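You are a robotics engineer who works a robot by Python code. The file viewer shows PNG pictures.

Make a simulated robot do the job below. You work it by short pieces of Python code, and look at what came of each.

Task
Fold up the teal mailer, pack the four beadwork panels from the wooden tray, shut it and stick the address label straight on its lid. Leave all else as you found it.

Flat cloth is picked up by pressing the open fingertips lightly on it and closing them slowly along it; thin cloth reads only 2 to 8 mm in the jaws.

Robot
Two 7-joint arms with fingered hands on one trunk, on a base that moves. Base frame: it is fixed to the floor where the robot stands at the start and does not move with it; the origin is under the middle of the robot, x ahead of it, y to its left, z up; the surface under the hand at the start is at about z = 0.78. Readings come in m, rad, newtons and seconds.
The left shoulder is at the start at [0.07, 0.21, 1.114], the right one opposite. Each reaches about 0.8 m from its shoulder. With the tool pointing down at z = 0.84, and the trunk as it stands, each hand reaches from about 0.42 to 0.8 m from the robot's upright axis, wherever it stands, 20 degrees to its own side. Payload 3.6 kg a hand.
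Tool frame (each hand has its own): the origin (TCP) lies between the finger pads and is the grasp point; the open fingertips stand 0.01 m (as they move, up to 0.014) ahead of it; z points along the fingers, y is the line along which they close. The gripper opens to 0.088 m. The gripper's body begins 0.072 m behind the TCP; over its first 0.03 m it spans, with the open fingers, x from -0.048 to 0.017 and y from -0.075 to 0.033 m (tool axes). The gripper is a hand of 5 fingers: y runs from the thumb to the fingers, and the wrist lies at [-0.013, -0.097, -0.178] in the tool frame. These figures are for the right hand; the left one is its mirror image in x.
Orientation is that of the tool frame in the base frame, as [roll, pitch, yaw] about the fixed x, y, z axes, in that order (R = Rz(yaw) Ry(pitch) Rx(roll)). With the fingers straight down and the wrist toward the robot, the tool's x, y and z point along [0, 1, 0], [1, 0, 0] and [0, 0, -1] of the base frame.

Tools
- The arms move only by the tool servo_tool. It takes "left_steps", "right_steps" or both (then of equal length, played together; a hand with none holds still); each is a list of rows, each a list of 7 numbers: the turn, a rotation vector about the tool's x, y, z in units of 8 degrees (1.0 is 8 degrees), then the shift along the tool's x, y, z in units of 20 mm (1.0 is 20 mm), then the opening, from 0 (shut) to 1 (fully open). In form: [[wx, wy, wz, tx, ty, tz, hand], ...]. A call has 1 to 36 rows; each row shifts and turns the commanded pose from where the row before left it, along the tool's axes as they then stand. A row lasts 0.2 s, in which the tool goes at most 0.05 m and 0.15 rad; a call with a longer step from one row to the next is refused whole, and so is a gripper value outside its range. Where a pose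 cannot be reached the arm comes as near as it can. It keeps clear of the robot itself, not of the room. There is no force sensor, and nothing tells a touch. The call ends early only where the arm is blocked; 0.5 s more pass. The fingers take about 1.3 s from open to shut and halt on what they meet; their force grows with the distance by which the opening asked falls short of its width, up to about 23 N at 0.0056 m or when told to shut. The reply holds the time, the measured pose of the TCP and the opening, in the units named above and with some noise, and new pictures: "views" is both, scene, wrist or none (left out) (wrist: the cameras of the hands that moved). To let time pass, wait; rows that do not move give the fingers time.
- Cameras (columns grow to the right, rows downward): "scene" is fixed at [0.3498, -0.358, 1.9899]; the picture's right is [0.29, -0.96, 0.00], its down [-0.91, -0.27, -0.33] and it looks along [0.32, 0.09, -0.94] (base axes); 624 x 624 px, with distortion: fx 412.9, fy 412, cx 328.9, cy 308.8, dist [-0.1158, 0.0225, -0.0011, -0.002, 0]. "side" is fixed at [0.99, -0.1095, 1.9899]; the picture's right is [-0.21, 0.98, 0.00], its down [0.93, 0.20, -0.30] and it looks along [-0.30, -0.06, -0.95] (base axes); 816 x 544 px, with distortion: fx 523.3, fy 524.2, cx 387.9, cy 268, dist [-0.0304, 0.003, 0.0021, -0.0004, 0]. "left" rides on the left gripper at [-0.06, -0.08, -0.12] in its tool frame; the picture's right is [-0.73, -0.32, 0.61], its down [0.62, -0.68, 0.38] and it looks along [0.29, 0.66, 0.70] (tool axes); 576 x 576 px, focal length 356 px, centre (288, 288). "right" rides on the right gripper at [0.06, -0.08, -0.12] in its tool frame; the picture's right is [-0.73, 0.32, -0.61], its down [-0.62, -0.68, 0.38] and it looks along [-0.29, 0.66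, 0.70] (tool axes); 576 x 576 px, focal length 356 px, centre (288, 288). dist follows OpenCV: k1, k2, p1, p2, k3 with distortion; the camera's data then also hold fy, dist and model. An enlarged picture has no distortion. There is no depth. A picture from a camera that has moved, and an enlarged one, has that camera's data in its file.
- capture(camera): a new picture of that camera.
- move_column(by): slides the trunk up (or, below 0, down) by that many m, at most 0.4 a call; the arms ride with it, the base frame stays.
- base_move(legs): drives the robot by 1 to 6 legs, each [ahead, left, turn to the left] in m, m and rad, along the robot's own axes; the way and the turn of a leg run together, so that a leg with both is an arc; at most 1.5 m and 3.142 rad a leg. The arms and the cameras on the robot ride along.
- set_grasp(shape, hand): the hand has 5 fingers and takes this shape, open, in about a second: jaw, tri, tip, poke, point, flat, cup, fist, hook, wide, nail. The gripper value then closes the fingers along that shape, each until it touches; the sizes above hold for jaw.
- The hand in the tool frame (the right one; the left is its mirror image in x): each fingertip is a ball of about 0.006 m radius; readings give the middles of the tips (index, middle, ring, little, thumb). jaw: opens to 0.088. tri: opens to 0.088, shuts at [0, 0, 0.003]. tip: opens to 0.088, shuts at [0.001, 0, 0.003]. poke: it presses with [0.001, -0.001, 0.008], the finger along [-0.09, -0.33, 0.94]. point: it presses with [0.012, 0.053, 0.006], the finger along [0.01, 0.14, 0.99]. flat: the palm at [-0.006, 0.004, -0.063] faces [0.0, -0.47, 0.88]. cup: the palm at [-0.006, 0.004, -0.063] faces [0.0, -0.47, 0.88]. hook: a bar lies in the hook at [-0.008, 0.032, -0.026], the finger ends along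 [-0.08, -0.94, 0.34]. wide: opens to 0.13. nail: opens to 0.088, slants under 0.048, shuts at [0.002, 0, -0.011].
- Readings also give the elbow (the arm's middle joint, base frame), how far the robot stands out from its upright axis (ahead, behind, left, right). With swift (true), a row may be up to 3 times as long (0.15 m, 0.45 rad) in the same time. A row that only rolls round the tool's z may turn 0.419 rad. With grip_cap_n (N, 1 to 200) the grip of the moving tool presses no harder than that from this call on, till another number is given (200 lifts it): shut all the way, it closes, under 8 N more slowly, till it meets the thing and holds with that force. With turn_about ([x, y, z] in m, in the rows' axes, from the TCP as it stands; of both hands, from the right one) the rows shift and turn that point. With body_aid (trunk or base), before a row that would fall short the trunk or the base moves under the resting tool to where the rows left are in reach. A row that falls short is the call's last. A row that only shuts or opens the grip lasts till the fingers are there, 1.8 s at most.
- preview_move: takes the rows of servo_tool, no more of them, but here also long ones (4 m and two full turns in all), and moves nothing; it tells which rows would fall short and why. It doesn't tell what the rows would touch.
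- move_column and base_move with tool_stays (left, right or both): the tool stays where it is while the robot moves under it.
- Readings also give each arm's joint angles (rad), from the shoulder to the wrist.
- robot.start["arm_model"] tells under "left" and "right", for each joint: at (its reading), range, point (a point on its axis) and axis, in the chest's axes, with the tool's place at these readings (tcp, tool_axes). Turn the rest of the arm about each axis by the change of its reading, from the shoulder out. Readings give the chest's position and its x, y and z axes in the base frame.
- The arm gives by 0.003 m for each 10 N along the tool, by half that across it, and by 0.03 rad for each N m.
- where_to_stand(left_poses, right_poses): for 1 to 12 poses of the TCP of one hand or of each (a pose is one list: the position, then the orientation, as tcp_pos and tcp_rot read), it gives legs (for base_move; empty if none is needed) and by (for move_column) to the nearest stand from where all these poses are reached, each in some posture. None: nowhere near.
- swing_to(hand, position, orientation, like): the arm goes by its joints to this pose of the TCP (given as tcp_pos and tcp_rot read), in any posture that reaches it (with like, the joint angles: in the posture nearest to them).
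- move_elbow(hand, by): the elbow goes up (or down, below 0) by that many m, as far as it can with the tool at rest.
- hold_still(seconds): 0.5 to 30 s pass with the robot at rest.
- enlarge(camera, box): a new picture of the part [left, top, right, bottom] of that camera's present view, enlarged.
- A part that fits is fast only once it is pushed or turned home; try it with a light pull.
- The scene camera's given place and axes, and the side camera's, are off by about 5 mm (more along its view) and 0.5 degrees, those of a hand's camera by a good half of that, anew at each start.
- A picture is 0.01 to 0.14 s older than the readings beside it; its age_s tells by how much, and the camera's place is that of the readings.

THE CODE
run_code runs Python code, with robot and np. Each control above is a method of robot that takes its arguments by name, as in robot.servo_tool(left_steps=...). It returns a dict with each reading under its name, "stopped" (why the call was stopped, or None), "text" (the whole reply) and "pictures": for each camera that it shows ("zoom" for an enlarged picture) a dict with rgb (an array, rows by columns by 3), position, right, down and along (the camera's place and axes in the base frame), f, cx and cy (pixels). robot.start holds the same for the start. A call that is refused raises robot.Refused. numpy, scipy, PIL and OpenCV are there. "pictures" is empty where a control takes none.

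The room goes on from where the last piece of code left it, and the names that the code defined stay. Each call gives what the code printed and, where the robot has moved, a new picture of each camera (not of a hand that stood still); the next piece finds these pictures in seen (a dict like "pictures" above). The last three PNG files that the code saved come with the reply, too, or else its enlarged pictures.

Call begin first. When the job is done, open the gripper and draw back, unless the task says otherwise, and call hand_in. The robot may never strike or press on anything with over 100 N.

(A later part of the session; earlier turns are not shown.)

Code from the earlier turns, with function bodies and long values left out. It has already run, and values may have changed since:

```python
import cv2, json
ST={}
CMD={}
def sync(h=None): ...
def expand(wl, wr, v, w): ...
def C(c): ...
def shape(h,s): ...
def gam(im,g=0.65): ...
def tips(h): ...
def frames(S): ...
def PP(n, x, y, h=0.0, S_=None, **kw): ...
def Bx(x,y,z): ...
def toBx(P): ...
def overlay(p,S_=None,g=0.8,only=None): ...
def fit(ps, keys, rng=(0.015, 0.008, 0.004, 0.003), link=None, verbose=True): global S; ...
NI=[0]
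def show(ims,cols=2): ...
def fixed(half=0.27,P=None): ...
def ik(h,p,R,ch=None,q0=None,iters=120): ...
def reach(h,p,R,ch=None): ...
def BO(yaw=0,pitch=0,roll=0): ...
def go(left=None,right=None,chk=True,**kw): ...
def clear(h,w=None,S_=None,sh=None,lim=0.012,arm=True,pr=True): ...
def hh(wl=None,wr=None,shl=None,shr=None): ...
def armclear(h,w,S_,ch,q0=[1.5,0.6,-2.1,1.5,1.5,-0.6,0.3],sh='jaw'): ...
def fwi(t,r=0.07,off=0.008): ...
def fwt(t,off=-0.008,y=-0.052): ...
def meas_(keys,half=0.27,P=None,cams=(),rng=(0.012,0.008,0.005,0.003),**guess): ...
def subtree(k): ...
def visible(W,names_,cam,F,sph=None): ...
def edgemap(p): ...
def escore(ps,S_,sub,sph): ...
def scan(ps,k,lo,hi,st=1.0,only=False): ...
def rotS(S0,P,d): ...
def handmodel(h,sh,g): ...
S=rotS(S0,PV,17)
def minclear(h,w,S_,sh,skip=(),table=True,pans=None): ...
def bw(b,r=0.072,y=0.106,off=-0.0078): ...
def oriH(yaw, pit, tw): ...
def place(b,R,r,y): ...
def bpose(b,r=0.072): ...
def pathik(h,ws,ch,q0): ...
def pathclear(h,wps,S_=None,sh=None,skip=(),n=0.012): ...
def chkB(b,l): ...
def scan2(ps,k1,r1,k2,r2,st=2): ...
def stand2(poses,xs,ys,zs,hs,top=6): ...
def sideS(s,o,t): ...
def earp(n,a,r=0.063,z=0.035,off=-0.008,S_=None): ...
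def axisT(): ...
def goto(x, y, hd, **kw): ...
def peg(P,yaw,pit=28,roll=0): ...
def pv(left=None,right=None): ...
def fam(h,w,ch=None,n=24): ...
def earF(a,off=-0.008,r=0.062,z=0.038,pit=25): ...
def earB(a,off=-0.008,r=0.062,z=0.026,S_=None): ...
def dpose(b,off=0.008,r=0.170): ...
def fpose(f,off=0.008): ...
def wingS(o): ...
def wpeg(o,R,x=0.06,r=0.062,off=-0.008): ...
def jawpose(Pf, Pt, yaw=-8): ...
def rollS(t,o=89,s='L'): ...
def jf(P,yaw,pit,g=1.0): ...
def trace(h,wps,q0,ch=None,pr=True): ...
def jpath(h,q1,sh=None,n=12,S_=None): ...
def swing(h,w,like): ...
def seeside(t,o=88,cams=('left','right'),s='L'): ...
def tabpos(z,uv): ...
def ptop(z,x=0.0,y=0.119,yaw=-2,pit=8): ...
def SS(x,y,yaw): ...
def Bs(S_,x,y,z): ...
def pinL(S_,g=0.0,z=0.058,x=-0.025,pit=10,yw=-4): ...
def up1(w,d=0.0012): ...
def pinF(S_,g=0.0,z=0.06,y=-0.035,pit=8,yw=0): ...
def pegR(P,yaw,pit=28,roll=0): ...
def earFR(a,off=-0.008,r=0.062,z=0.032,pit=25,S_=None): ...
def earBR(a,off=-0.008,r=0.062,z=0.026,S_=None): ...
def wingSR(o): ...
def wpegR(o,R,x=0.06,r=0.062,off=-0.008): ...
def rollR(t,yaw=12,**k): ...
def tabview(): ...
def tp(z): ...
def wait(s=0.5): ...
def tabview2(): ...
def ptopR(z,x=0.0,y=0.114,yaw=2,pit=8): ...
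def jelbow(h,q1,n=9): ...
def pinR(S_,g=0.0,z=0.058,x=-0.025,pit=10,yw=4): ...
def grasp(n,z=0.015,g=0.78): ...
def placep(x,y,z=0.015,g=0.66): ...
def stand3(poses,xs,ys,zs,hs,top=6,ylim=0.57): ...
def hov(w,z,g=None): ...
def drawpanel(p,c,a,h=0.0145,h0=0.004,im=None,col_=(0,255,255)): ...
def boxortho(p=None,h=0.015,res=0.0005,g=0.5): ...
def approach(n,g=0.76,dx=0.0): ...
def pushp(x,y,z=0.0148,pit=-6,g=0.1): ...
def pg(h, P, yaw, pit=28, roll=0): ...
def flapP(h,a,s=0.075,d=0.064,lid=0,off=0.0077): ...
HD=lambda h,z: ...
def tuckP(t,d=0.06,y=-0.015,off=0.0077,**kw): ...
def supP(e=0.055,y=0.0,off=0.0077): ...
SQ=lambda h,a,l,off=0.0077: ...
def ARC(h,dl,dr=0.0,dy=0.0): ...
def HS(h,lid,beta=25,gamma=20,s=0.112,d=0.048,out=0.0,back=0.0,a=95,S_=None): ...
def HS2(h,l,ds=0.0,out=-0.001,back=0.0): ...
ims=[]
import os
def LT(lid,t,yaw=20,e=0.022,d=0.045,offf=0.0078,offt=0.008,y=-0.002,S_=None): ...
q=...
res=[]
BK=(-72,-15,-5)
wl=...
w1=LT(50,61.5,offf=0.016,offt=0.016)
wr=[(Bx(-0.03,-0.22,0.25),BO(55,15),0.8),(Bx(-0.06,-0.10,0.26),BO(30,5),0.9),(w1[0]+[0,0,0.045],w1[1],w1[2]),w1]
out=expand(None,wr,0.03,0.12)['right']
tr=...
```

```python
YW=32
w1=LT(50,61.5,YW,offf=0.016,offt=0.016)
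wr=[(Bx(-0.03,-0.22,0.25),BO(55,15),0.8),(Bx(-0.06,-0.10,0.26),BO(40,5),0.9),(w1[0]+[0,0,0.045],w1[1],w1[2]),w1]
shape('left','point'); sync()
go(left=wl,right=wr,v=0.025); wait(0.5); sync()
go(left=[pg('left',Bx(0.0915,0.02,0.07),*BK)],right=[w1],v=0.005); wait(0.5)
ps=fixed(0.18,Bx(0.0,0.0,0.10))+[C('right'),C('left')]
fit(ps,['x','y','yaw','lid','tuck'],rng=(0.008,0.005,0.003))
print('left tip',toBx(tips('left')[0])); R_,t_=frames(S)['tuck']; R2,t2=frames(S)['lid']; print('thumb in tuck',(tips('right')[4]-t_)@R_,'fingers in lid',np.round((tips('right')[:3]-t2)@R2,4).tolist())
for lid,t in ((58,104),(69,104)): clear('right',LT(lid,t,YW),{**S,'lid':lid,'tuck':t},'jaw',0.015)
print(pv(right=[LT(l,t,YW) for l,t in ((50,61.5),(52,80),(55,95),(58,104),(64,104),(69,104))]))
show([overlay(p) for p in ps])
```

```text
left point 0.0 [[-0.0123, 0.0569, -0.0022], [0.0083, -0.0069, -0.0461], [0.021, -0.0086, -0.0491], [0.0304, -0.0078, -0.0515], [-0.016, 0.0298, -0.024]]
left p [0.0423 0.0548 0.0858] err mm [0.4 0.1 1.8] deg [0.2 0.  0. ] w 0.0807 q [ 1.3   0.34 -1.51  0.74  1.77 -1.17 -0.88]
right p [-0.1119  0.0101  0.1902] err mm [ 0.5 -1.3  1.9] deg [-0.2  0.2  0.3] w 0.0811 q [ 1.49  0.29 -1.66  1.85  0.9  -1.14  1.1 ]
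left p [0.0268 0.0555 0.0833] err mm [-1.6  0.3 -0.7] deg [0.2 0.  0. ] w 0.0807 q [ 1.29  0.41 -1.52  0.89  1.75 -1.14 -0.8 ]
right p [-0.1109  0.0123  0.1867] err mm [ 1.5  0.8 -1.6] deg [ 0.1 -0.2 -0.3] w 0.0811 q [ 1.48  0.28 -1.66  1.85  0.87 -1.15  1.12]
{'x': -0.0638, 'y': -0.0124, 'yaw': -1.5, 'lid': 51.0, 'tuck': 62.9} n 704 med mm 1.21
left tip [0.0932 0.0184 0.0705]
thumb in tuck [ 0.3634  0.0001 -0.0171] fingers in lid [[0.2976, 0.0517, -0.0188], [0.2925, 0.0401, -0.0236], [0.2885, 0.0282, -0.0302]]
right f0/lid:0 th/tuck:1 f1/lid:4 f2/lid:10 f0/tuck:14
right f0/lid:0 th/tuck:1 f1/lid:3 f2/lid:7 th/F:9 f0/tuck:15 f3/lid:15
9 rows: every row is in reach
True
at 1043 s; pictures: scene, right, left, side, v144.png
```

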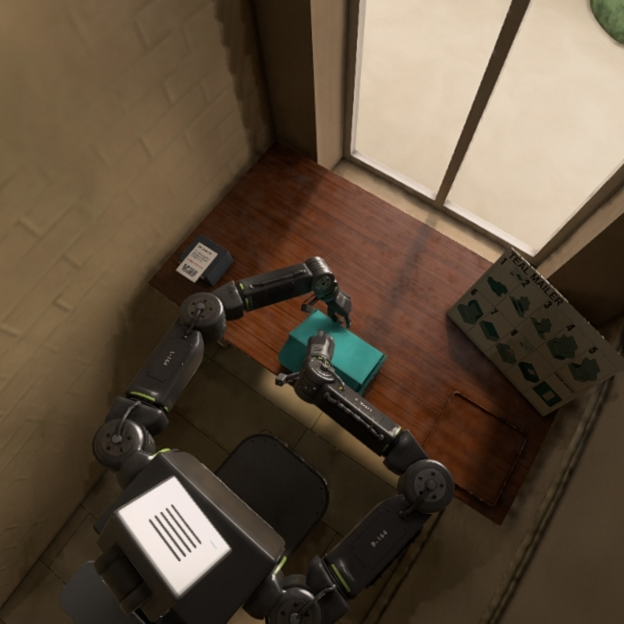

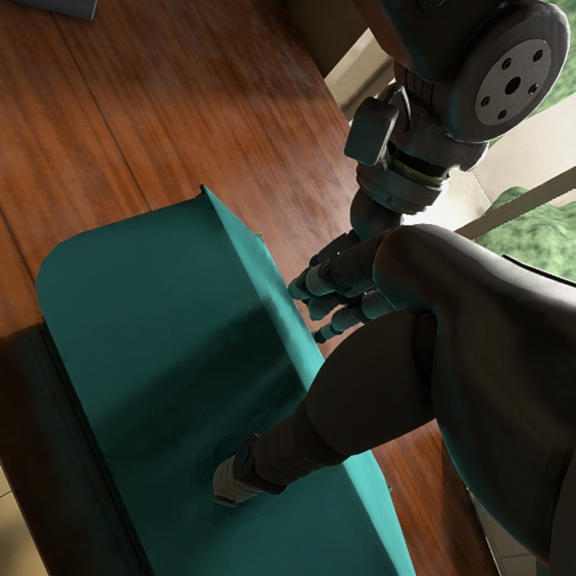

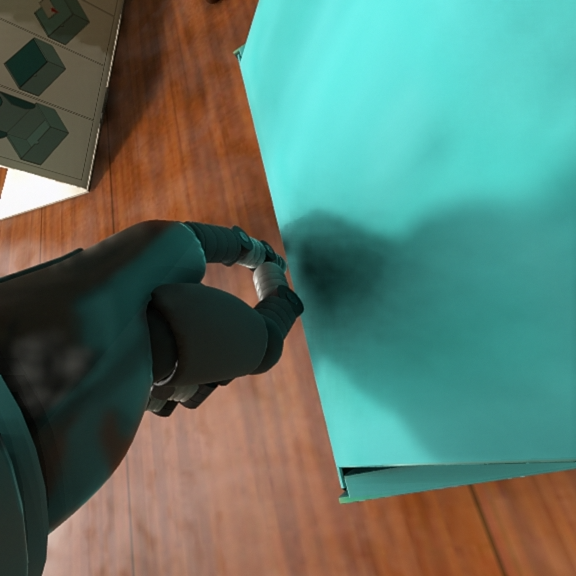

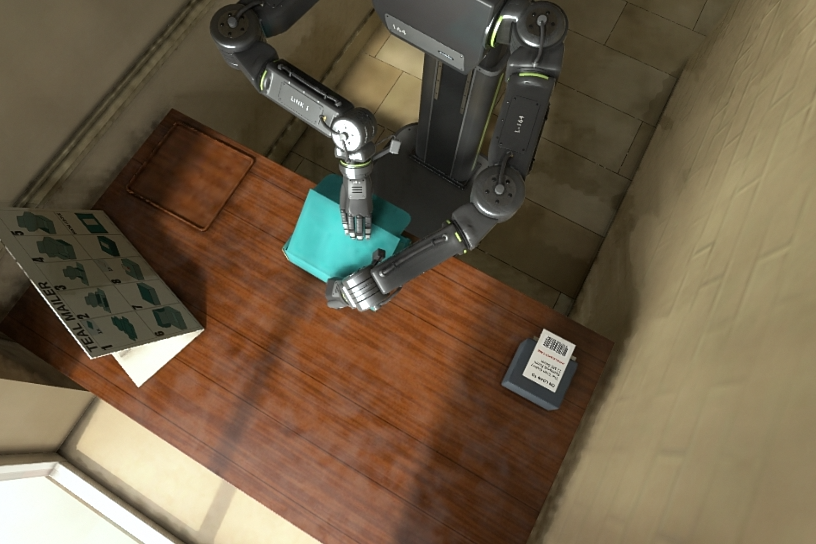

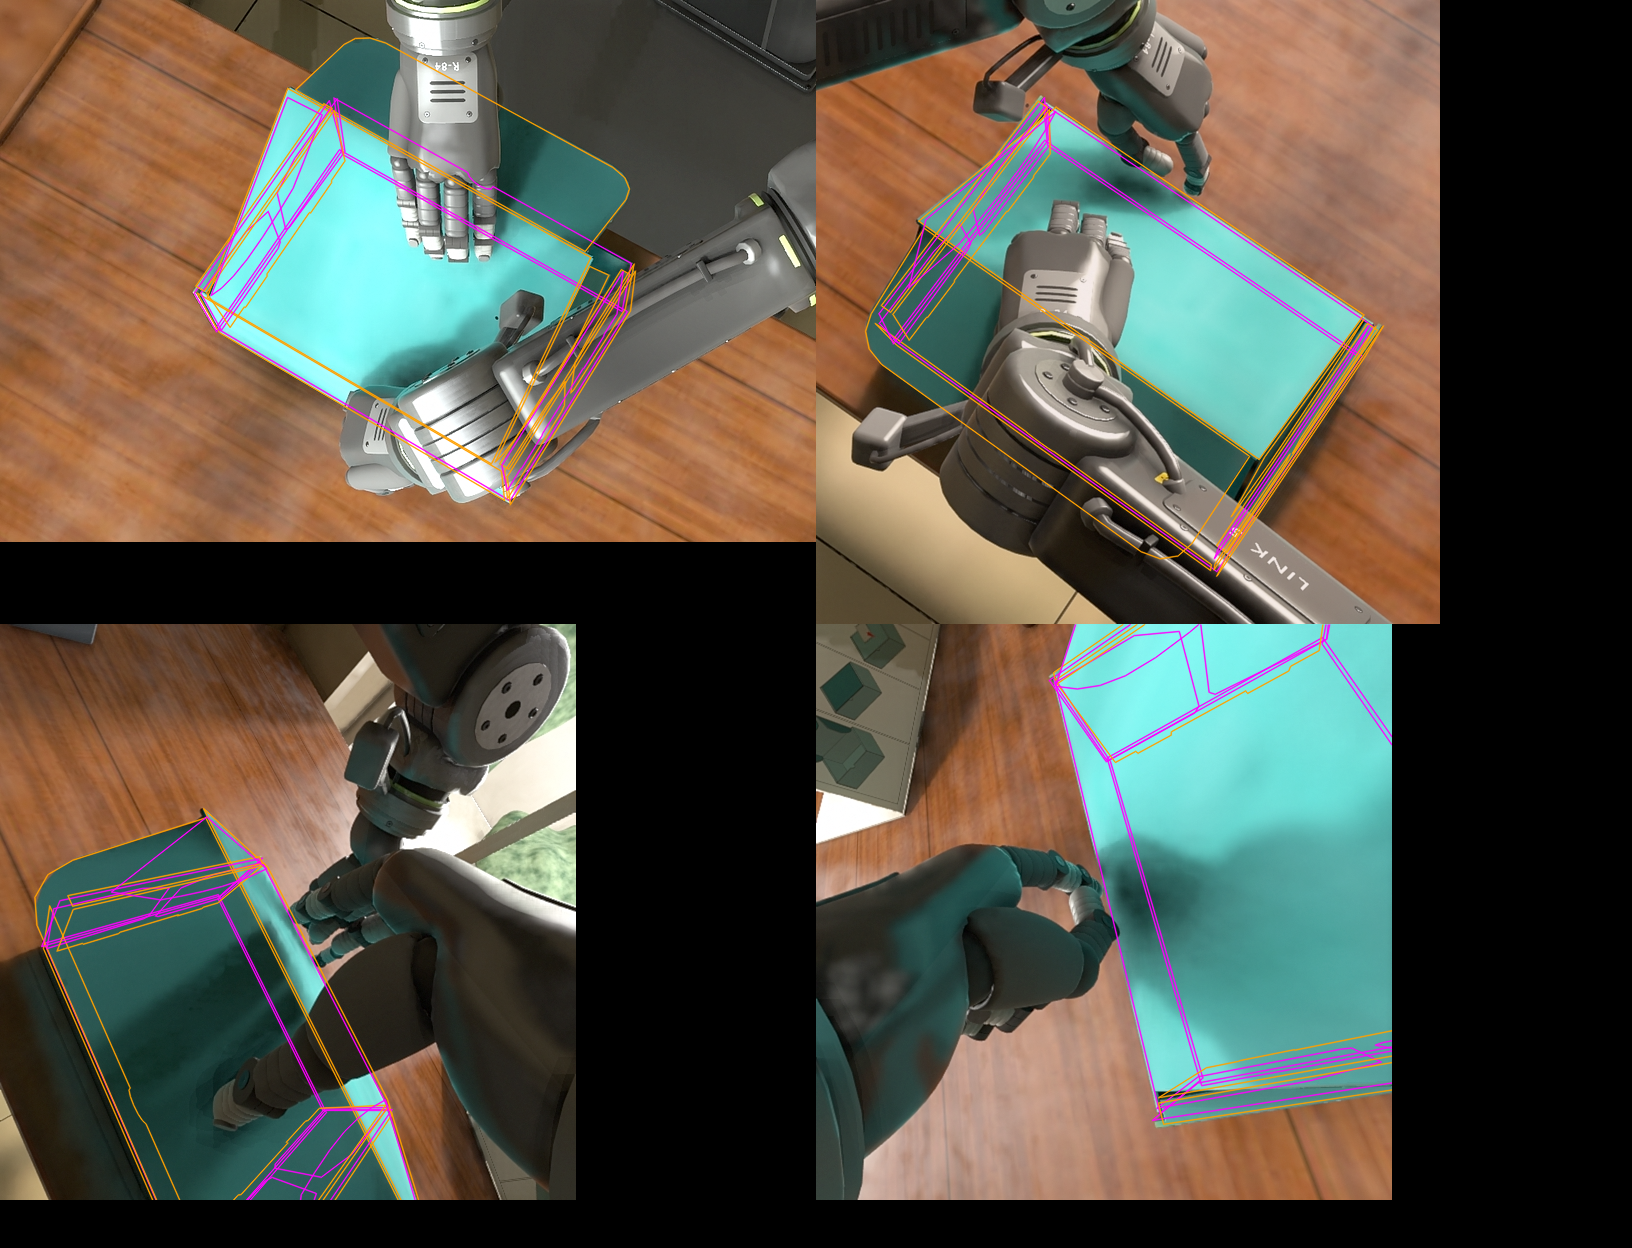

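```python
from scipy.optimize import brentq
S['lid']=50.6; S['tuck']=62.5; SL=dict(S)
G0=LT(62,104,YW,S_=SL)[2]; print(G0)
def LT2(lid,t,**k):
    kk=brentq(lambda s:LT(lid,t,YW,e=0.022*s,d=0.045*s,S_=SL,**k)[2]-G0,0.3,1.5); w=LT(lid,t,YW,e=0.022*kk,d=0.045*kk,S_=SL,**k); return (w[0],w[1],G0)
w2=LT2(50.6,62.5,offf=0.013,offt=0.013)
go(left=[(CMD['left'][0]+[-0.003,0,0],)],right=[(CMD['right'][0]+[0,0,0.008],None,G0)],v=0.005,quiet=True); wait(0.5)
go(right=[w2],v=0.006,quiet=True)
go(right=[LT2(l,t) for l,t in ((50.6,62.5),(51.5,72),(53,84),(55,95),(58,104),(62.3,104))],v=0.008,w=0.07)
ps=[C('right')]+fixed(0.16,Bx(-0.03,0.0,0.10))
S['lid']=62.3; S['tuck']=104
print('left tip',toBx(tips('left')[0])); R_,t_=frames(S)['tuck']; R2,t2=frames(S)['lid']; print('thumb in tuck',(tips('right')[4]-t_)@R_,'fingers in lid',np.round((tips('right')[:3]-t2)@R2,4).tolist())
show([gam(ps[0]['rgb'],0.55)]+[overlay(p,only=['tuck','F','lid']) for p in ps])
```

```text
0.5952312950048112
right p [-0.1235 -0.0006  0.1385] err mm [-1.9 -0.4  0.1] deg [ 0.1  0.2 -0.1] w 0.0511 q [ 1.04  0.49 -1.73  2.05 -0.35 -1.    1.54]
left tip [0.091  0.0194 0.0707]
thumb in tuck [ 0.3689 -0.0034 -0.0117] fingers in lid [[0.3035, 0.029, -0.0058], [0.2971, 0.0167, -0.0109], [0.293, 0.0044, -0.0157]]
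at 1048 s; pictures: scene, right, left, side, v145.png
```

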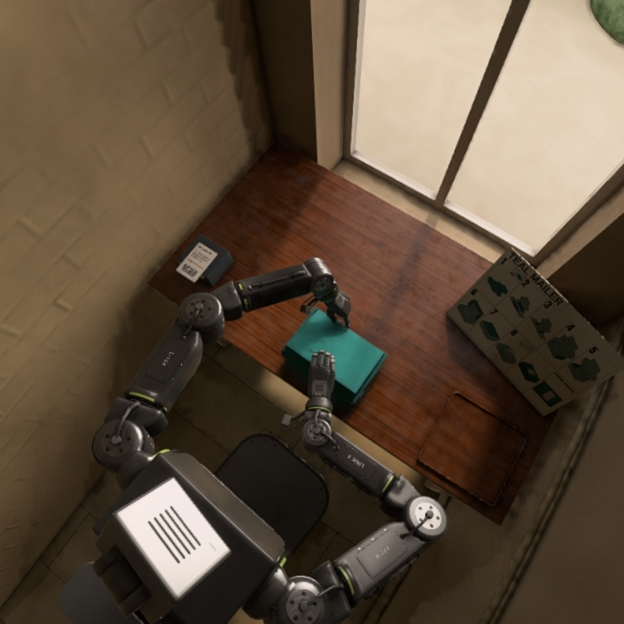

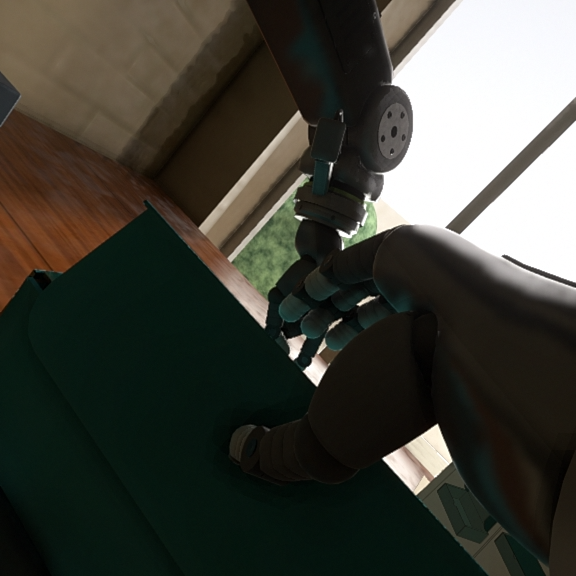

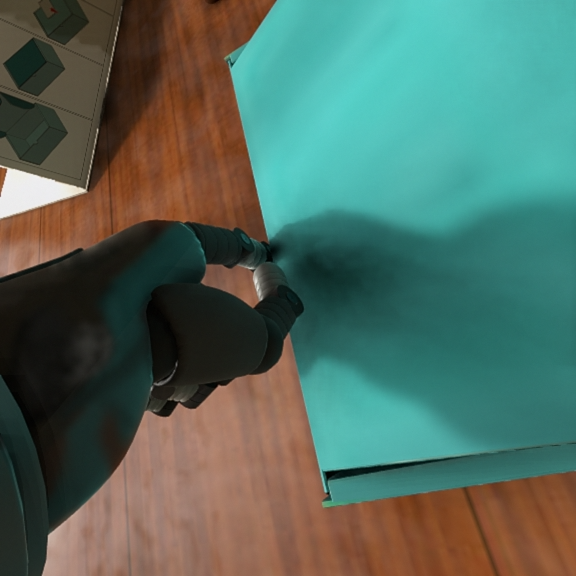

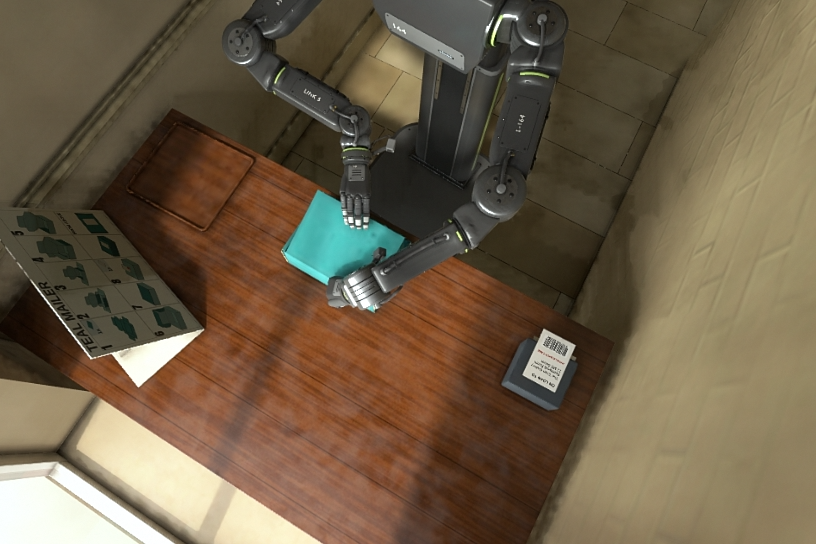

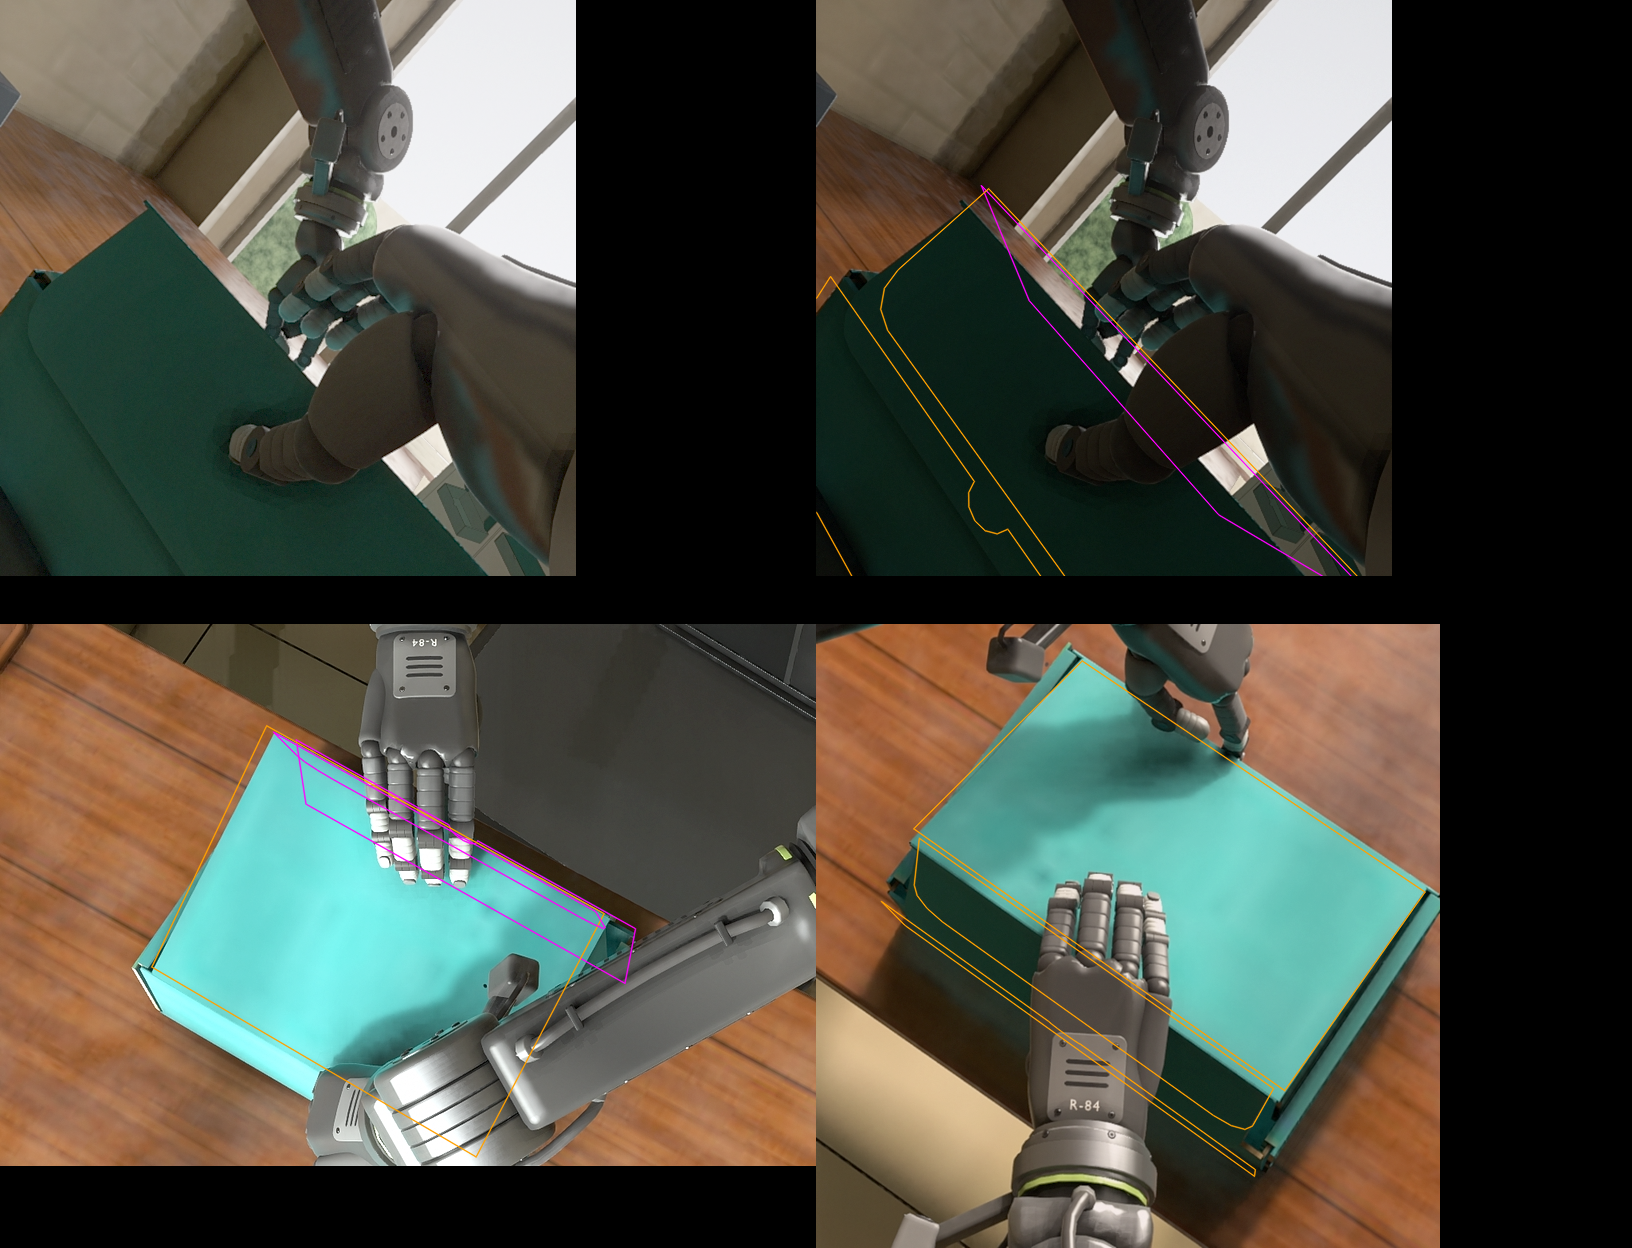

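```python
S['lid']=66; S['tuck']=92; S['F']=90; S['x']+=0.003
fit(ps,['x','y','yaw','lid','tuck'],rng=(0.008,0.005,0.003))
R_,t_=frames(S)['tuck']; R2,t2=frames(S)['lid']; print('thumb in tuck',(tips('right')[4]-t_)@R_,'fingers in lid',np.round((tips('right')[:3]-t2)@R2,4).tolist())
print('tuck tip',toBx(PP('tuck',0.401,0,0)))
im0=overlay(ps[0],g=0.55,only=['tuck','F','lid'])
p0=CMD['right'][0]
go(right=[(p0+[-0.006,0,0.008],),(p0+[-0.022,0,0.025],),(p0+[-0.05,-0.02,0.05],)],v=0.008); wait(0.5)
ps=fixed(0.16,Bx(-0.03,0.0,0.10))+[C('right')]
S['lid']=60; S['tuck']=68; scan(ps,'lid',50,70,only=True); scan(ps,'tuck',55,95); fit(ps,['x','y','yaw','lid','tuck','F'],rng=(0.008,0.005,0.003))
print('tuck tip',toBx(PP('tuck',0.401,0,0)))
show([im0]+[overlay(p,g=0.6) for p in ps])
```

```text
{'x': -0.0601, 'y': -0.0124, 'yaw': -1.3, 'lid': 67.4, 'tuck': 92.0} n 585 med mm 1.27
thumb in tuck [ 0.3571 -0.0032 -0.0086] fingers in lid [[0.3058, 0.0291, -0.0168], [0.299, 0.0168, -0.0213], [0.2945, 0.0044, -0.0257]]
tuck tip [-0.0927 -0.      0.073 ]
right p [-0.1715 -0.0196  0.1851] err mm [ 0.2  0.6 -3.3] deg [ 0.1 -0.1 -0.3] w 0.0515 q [ 1.08  0.59 -1.72  2.33 -0.28 -1.17  1.46]
lid=59.0(0.28/0.19) tuck=65.0(0.23/0.14) {'x': -0.0603, 'y': -0.0123, 'yaw': -1.4, 'lid': 57.2, 'tuck': 64.6, 'F': 84.9} n 524 med mm 1.22
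tuck tip [-0.1182 -0.      0.1296]
at 1052 s; pictures: scene, right, side, v146.png
```

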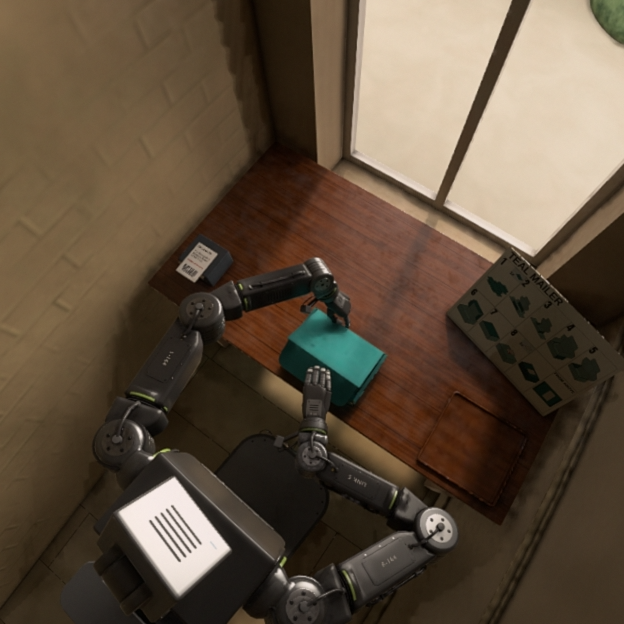

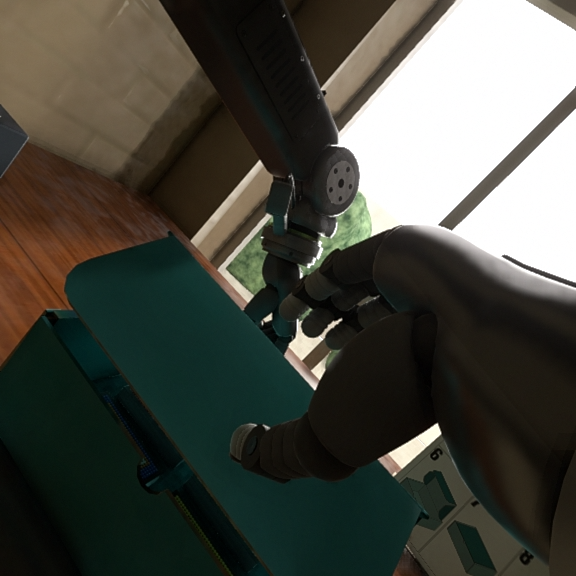

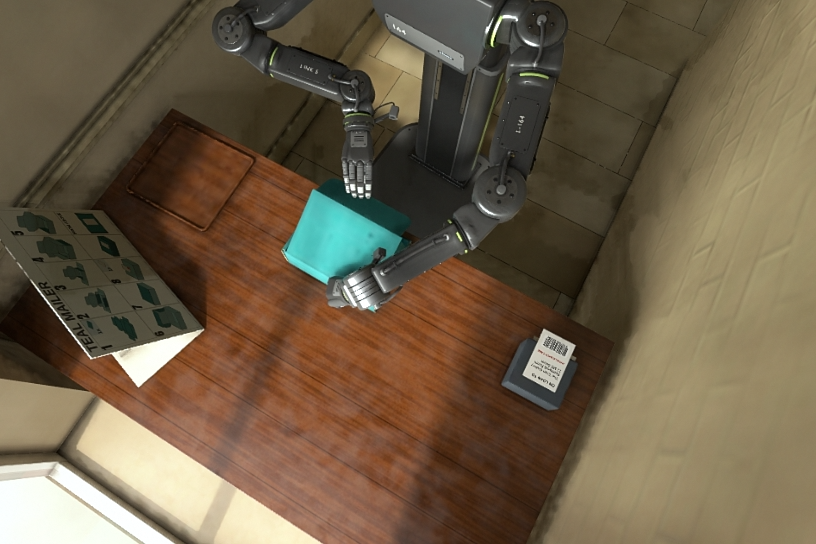

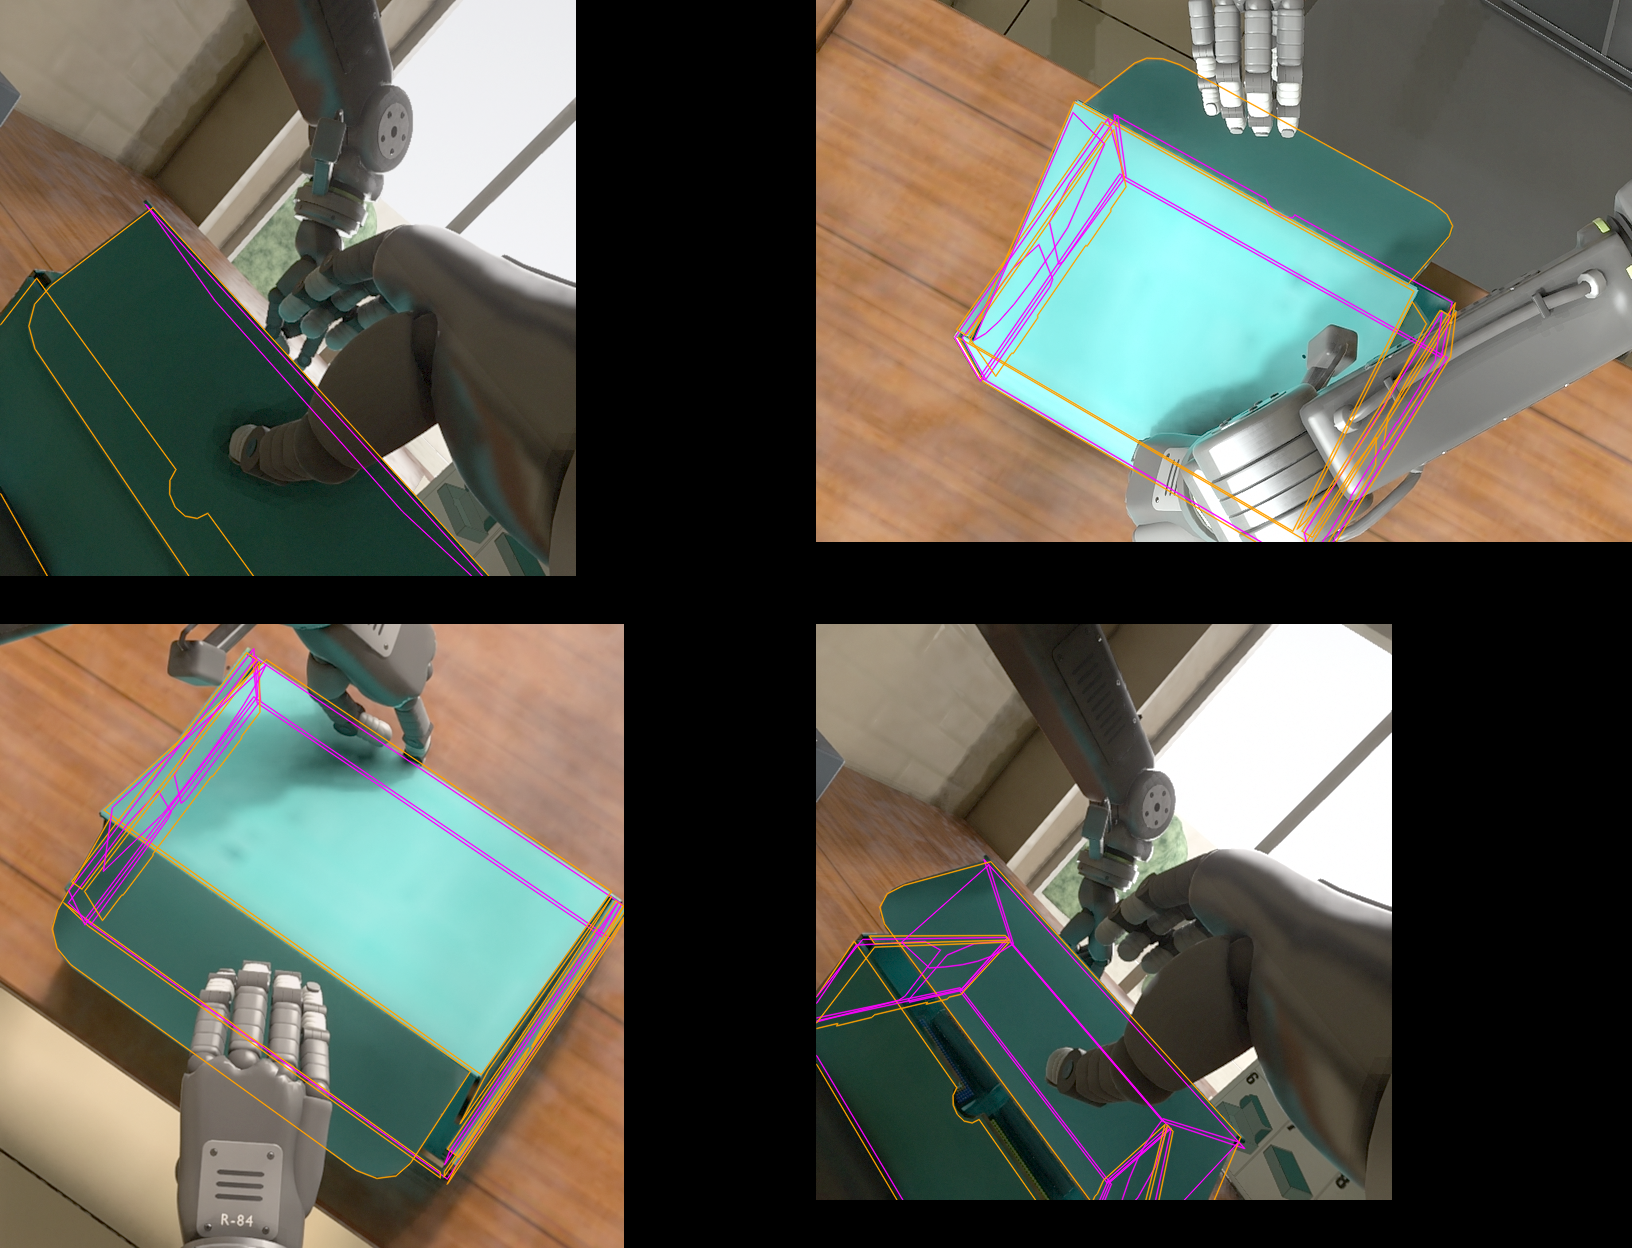

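```python
SL=dict(S)
def TH(lid,t,pit,d=0.05,off=0.008,y=0.0,g=None):
    g=G0 if g is None else g; ty=0.0065+0.0435*g; R=BO(YW,pit)
    return (PP('tuck',0.324+d,y,-off,S_=SL,lid=lid,tuck=t)-R@[0,-ty,0.0035],R,g)
seq=[(57.2,64.6,0,0.05,0.018),(57.2,64.6,0,0.05,0.008),(56.8,75,10,0.05,0.0075),(56.2,86,20,0.05,0.007),(55.7,96,29,0.05,0.006),(55.5,104,36,0.05,0.005)]
for x in seq: clear('right',TH(*x),{**SL,'lid':x[0],'tuck':x[1]},'jaw',0.012)
```

```text
right f0/lid:-6 f1/lid:-6 f2/lid:-6 f0/tuck:-3 f1/tuck:4 f3/lid:7 f2/tuck:9 th/tuck:11
right f0/lid:-8 f1/lid:-7 f2/lid:-7 th/tuck:1 f3/lid:3 f0/tuck:4 f1/tuck:11
right f1/lid:-7 f0/lid:-6 f2/lid:-6 th/tuck:1 f0/tuck:5 f3/lid:6
right f0/lid:-7 f1/lid:-7 f2/lid:-1 th/tuck:0 f0/tuck:6 f3/lid:9
right f0/lid:-6 f1/lid:-2 th/tuck:-1 f2/lid:3 f0/tuck:9
right f0/lid:-2 th/tuck:-2 f1/lid:2 f2/lid:7 f0/tuck:11
at 1052 s; pictures: none, as the robot has not moved
```

```python
def THc(lid,t,d,off,gap=0.008,y=0.0):
    for pit in np.arange(0,75,1.0):
        w=TH(lid,t,pit,d,off,y); c=minclear('right',w,{**SL,'lid':lid,'tuck':t},'jaw',skip=[('th','tuck'),('th','lid')],pans=['lid','tuck'],table=False)
        if c[0]>gap: return w,pit
seq=[(57.2,64.6,0.05,0.018),(57.2,64.6,0.05,0.008),(56.8,75,0.05,0.0075),(56.2,86,0.05,0.007),(55.7,96,0.05,0.006),(55.5,104,0.05,0.005)]
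WS=[THc(*x) for x in seq]; print([p for _,p in WS]); WS=[w for w,_ in WS]
for w_,x in zip(WS,seq): clear('right',w_,{**SL,'lid':x[0],'tuck':x[1]},'jaw',0.012)
pathclear('right',WS[:1])
if pv(right=WS):
    go(right=WS[:1],v=0.012); wait(0.5); sync('right')
    go(right=WS[1:],v=0.008,w=0.07)
    ps=[C('right')]+fixed(0.16,Bx(-0.03,0.0,0.10))
    S['lid']=57; S['tuck']=102; fit(ps,['x','lid','tuck'],rng=(0.008,0.005,0.003))
    R_,t_=frames(S)['tuck']; R2,t2=frames(S)['lid']; print('thumb in tuck',(tips('right')[4]-t_)@R_,'fingers in lid',np.round((tips('right')[:3]-t2)@R2,4).tolist())
    print('tuck tip',toBx(PP('tuck',0.401,0,0)))
    show([gam(ps[0]['rgb'],0.5)]+[overlay(p,g=0.6,only=['tuck','F','lid']) for p in ps])
```

```text
[np.float64(24.0), np.float64(33.0), np.float64(42.0), np.float64(52.0), np.float64(61.0), np.float64(70.0)]
right f0/lid:8 f0/tuck:8 f1/lid:8 f1/tuck:8 th/tuck:11
right th/tuck:1 f0/lid:9 f0/tuck:9 f1/lid:9 f1/tuck:9
right th/tuck:1 f1/lid:8 f1/tuck:8 f0/lid:9 f0/tuck:9
right th/tuck:0 f1/lid:8 f1/tuck:8 f0/lid:9 f0/tuck:9 f2/lid:12 f2/tuck:12
right th/tuck:-1 f1/lid:8 f1/tuck:8 f0/lid:9 f0/tuck:9 f2/lid:11 f2/tuck:11
right th/tuck:-2 f1/lid:8 f1/tuck:8 f0/lid:9 f0/tuck:9 f2/lid:10 f2/tuck:10
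right min clear 8.0 mm f1 tuck at 4 / 4
12 rows: every row is in reach
right p [-0.1417  0.0062  0.1752] err mm [-0.7  1.5 -0.3] deg [ 0.  -0.1 -0.2] w 0.0515 q [ 1.22  0.44 -1.68  2.15  0.12 -1.16  1.37]
right p [-0.1286 -0.0072  0.1593] err mm [-2.7 -0.6 -1.5] deg [-0.2  0.4  0.3] w 0.0504 q [ 0.78  0.52 -1.69  1.87 -1.35 -1.    2.06]
{'x': -0.0587, 'lid': 56.7, 'tuck': 102.1} n 562 med mm 1.20
thumb in tuck [ 0.3725 -0.0018 -0.008 ] fingers in lid [[0.3392, 0.0155, -0.0088], [0.3339, 0.0027, -0.014], [0.3303, -0.0101, -0.0177]]
tuck tip [-0.0798 -0.      0.0997]
at 1057 s; pictures: scene, right, left, side, v147.png
```

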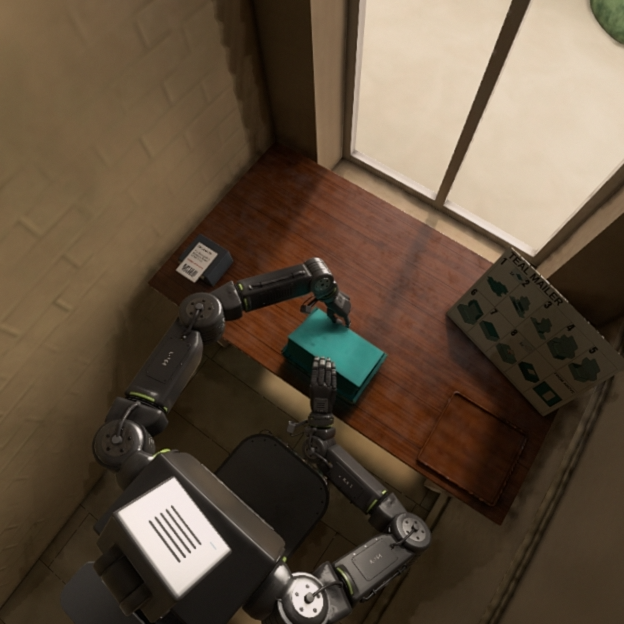

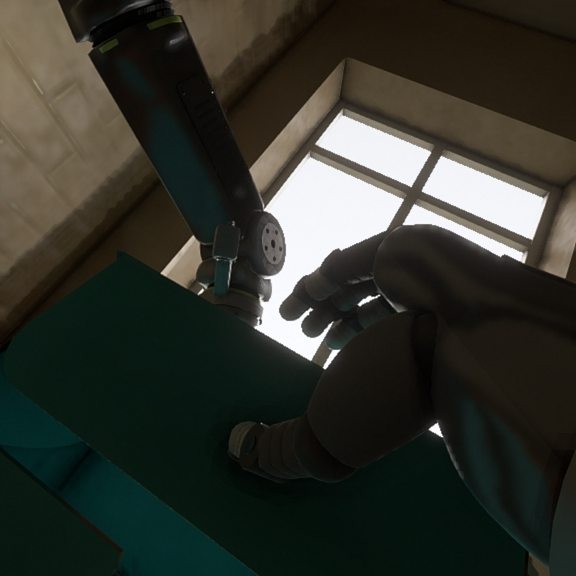

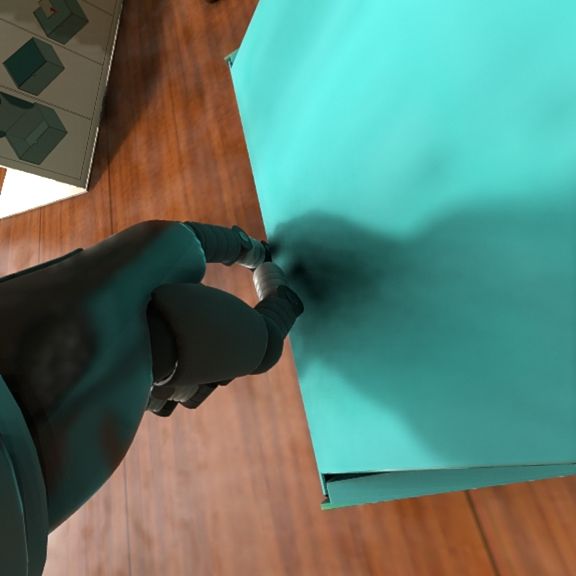

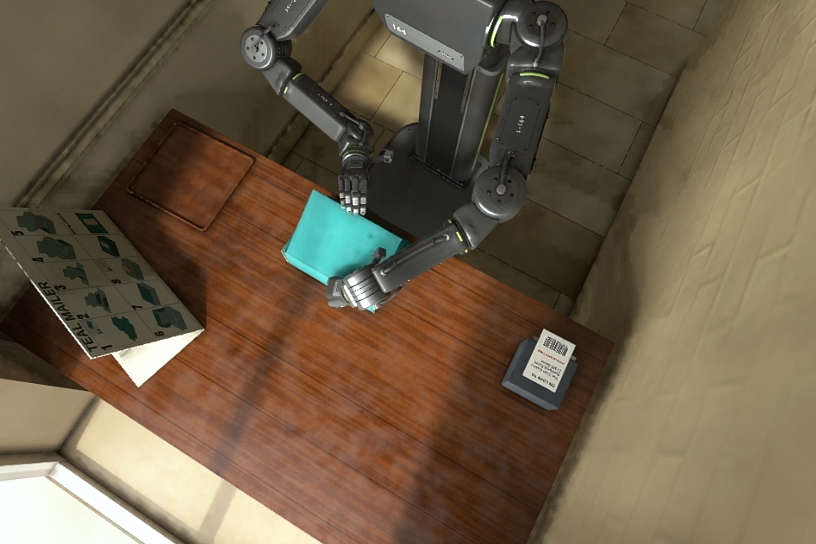

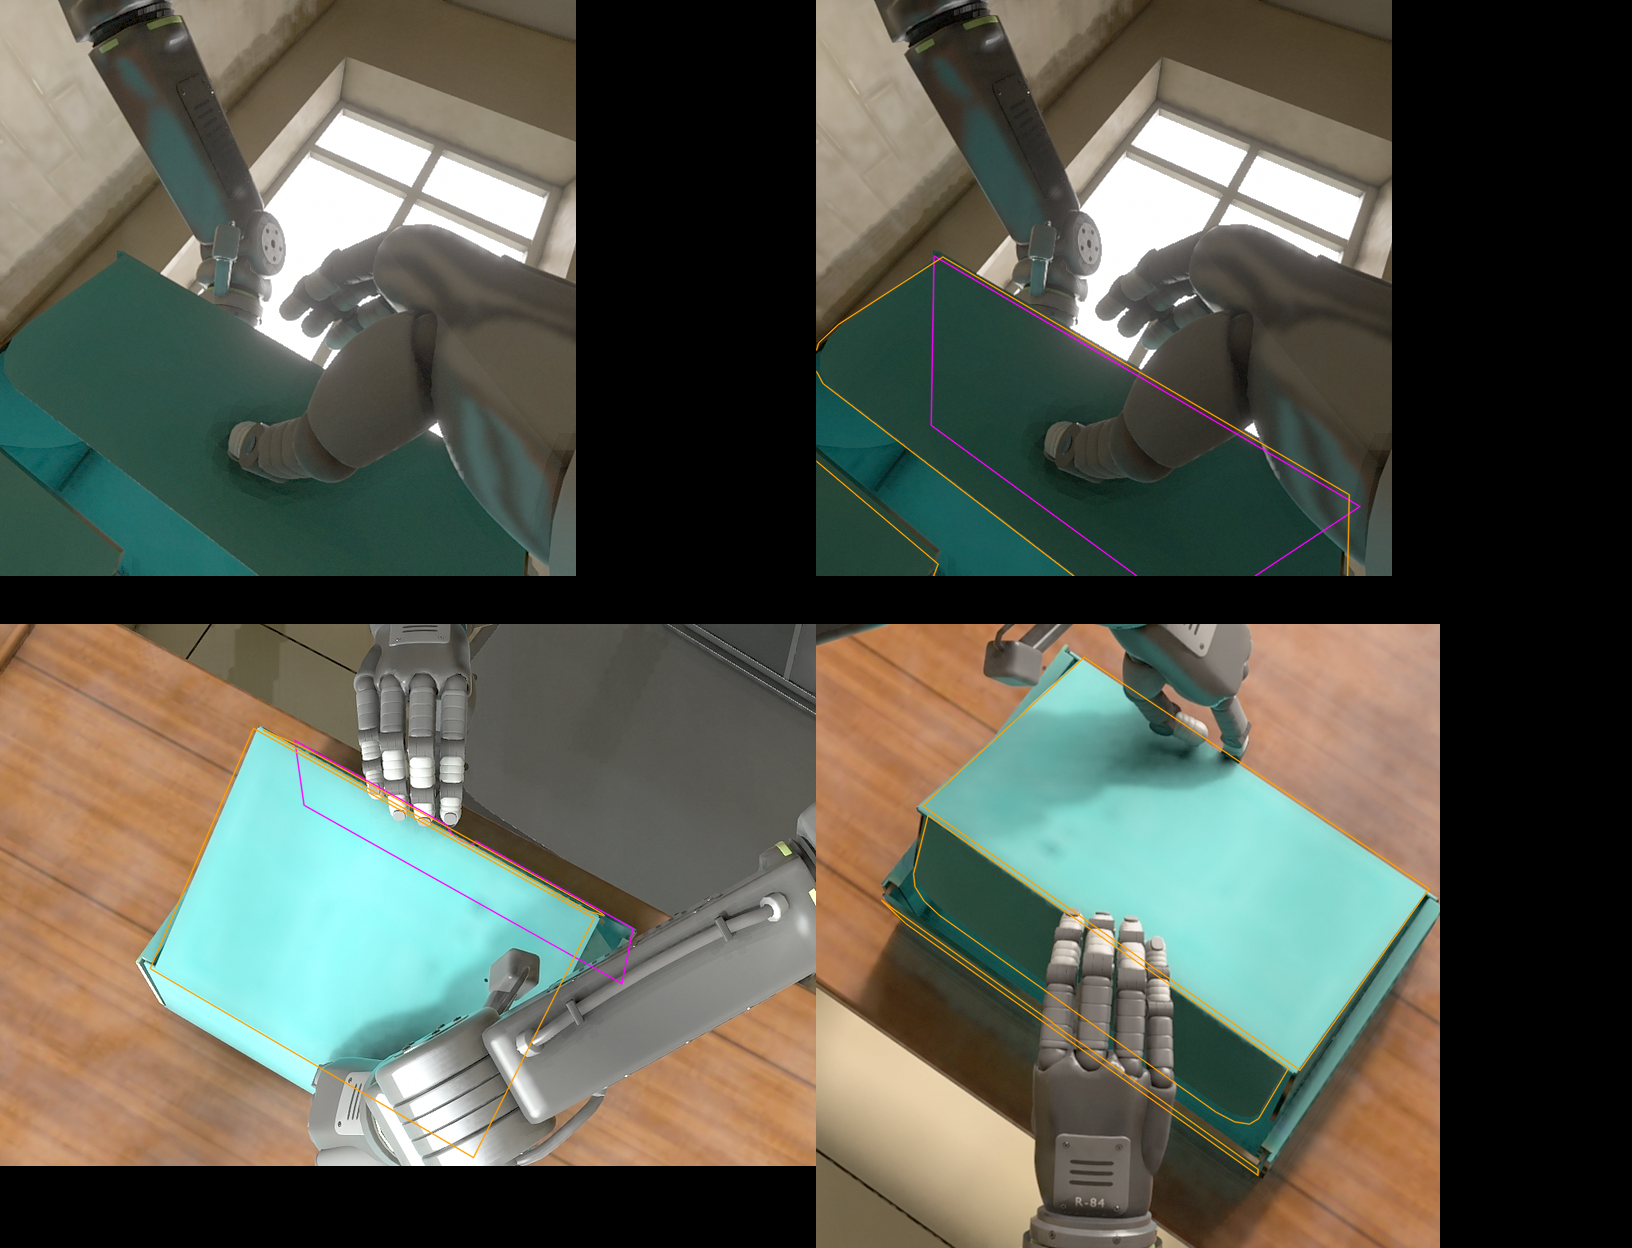

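```python
seq=[(58.5,104,0.05,0.005,0.003),(62,104,0.05,0.005,0.0),(66.5,104,0.05,0.005,-0.001)]
def THc(lid,t,d,off,gap=0.008,y=0.0):
    for pit in np.arange(80,0,-1.0):
        w=TH(lid,t,pit,d,off,y); c=minclear('right',w,{**SL,'lid':lid,'tuck':t},'jaw',skip=[('th','tuck'),('th','lid')],pans=['lid','tuck'],table=False)
        if c[0]<gap: return w,pit
WS=[THc(*x) for x in seq]; print([p for _,p in WS]); WS=[w for w,_ in WS]
clear('right',WS[-1],{**SL,'lid':66.5,'tuck':104},'jaw',0.015)
go(right=WS,v=0.007,w=0.07)
ps=[C('right')]+fixed(0.16,Bx(-0.03,0.0,0.10))
S['lid']=67; S['tuck']=102; fit(ps,['x','lid','tuck'],rng=(0.008,0.005,0.003))
print('tuck tip',toBx(PP('tuck',0.401,0,0)))
show([gam(ps[0]['rgb'],0.5)]+[overlay(p,g=0.6,only=['tuck','F','lid']) for p in ps])
```

```text
[np.float64(55.0), np.float64(44.0), np.float64(44.0)]
right th/tuck:-2 f0/lid:-1 f1/lid:2 f2/lid:6 f3/lid:13 th/F:13 f0/tuck:14
right p [-0.1202 -0.0008  0.1234] err mm [ 0.1 -1.1 -0.7] deg [ 0.   0.4 -0.3] w 0.0532 q [ 0.91  0.5  -1.69  1.98 -0.62 -0.93  1.64]
{'x': -0.0594, 'lid': 66.7, 'tuck': 105.9} n 596 med mm 1.61
tuck tip [-0.0748  0.      0.0708]
at 1060 s; pictures: scene, right, left, side, v148.png
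```

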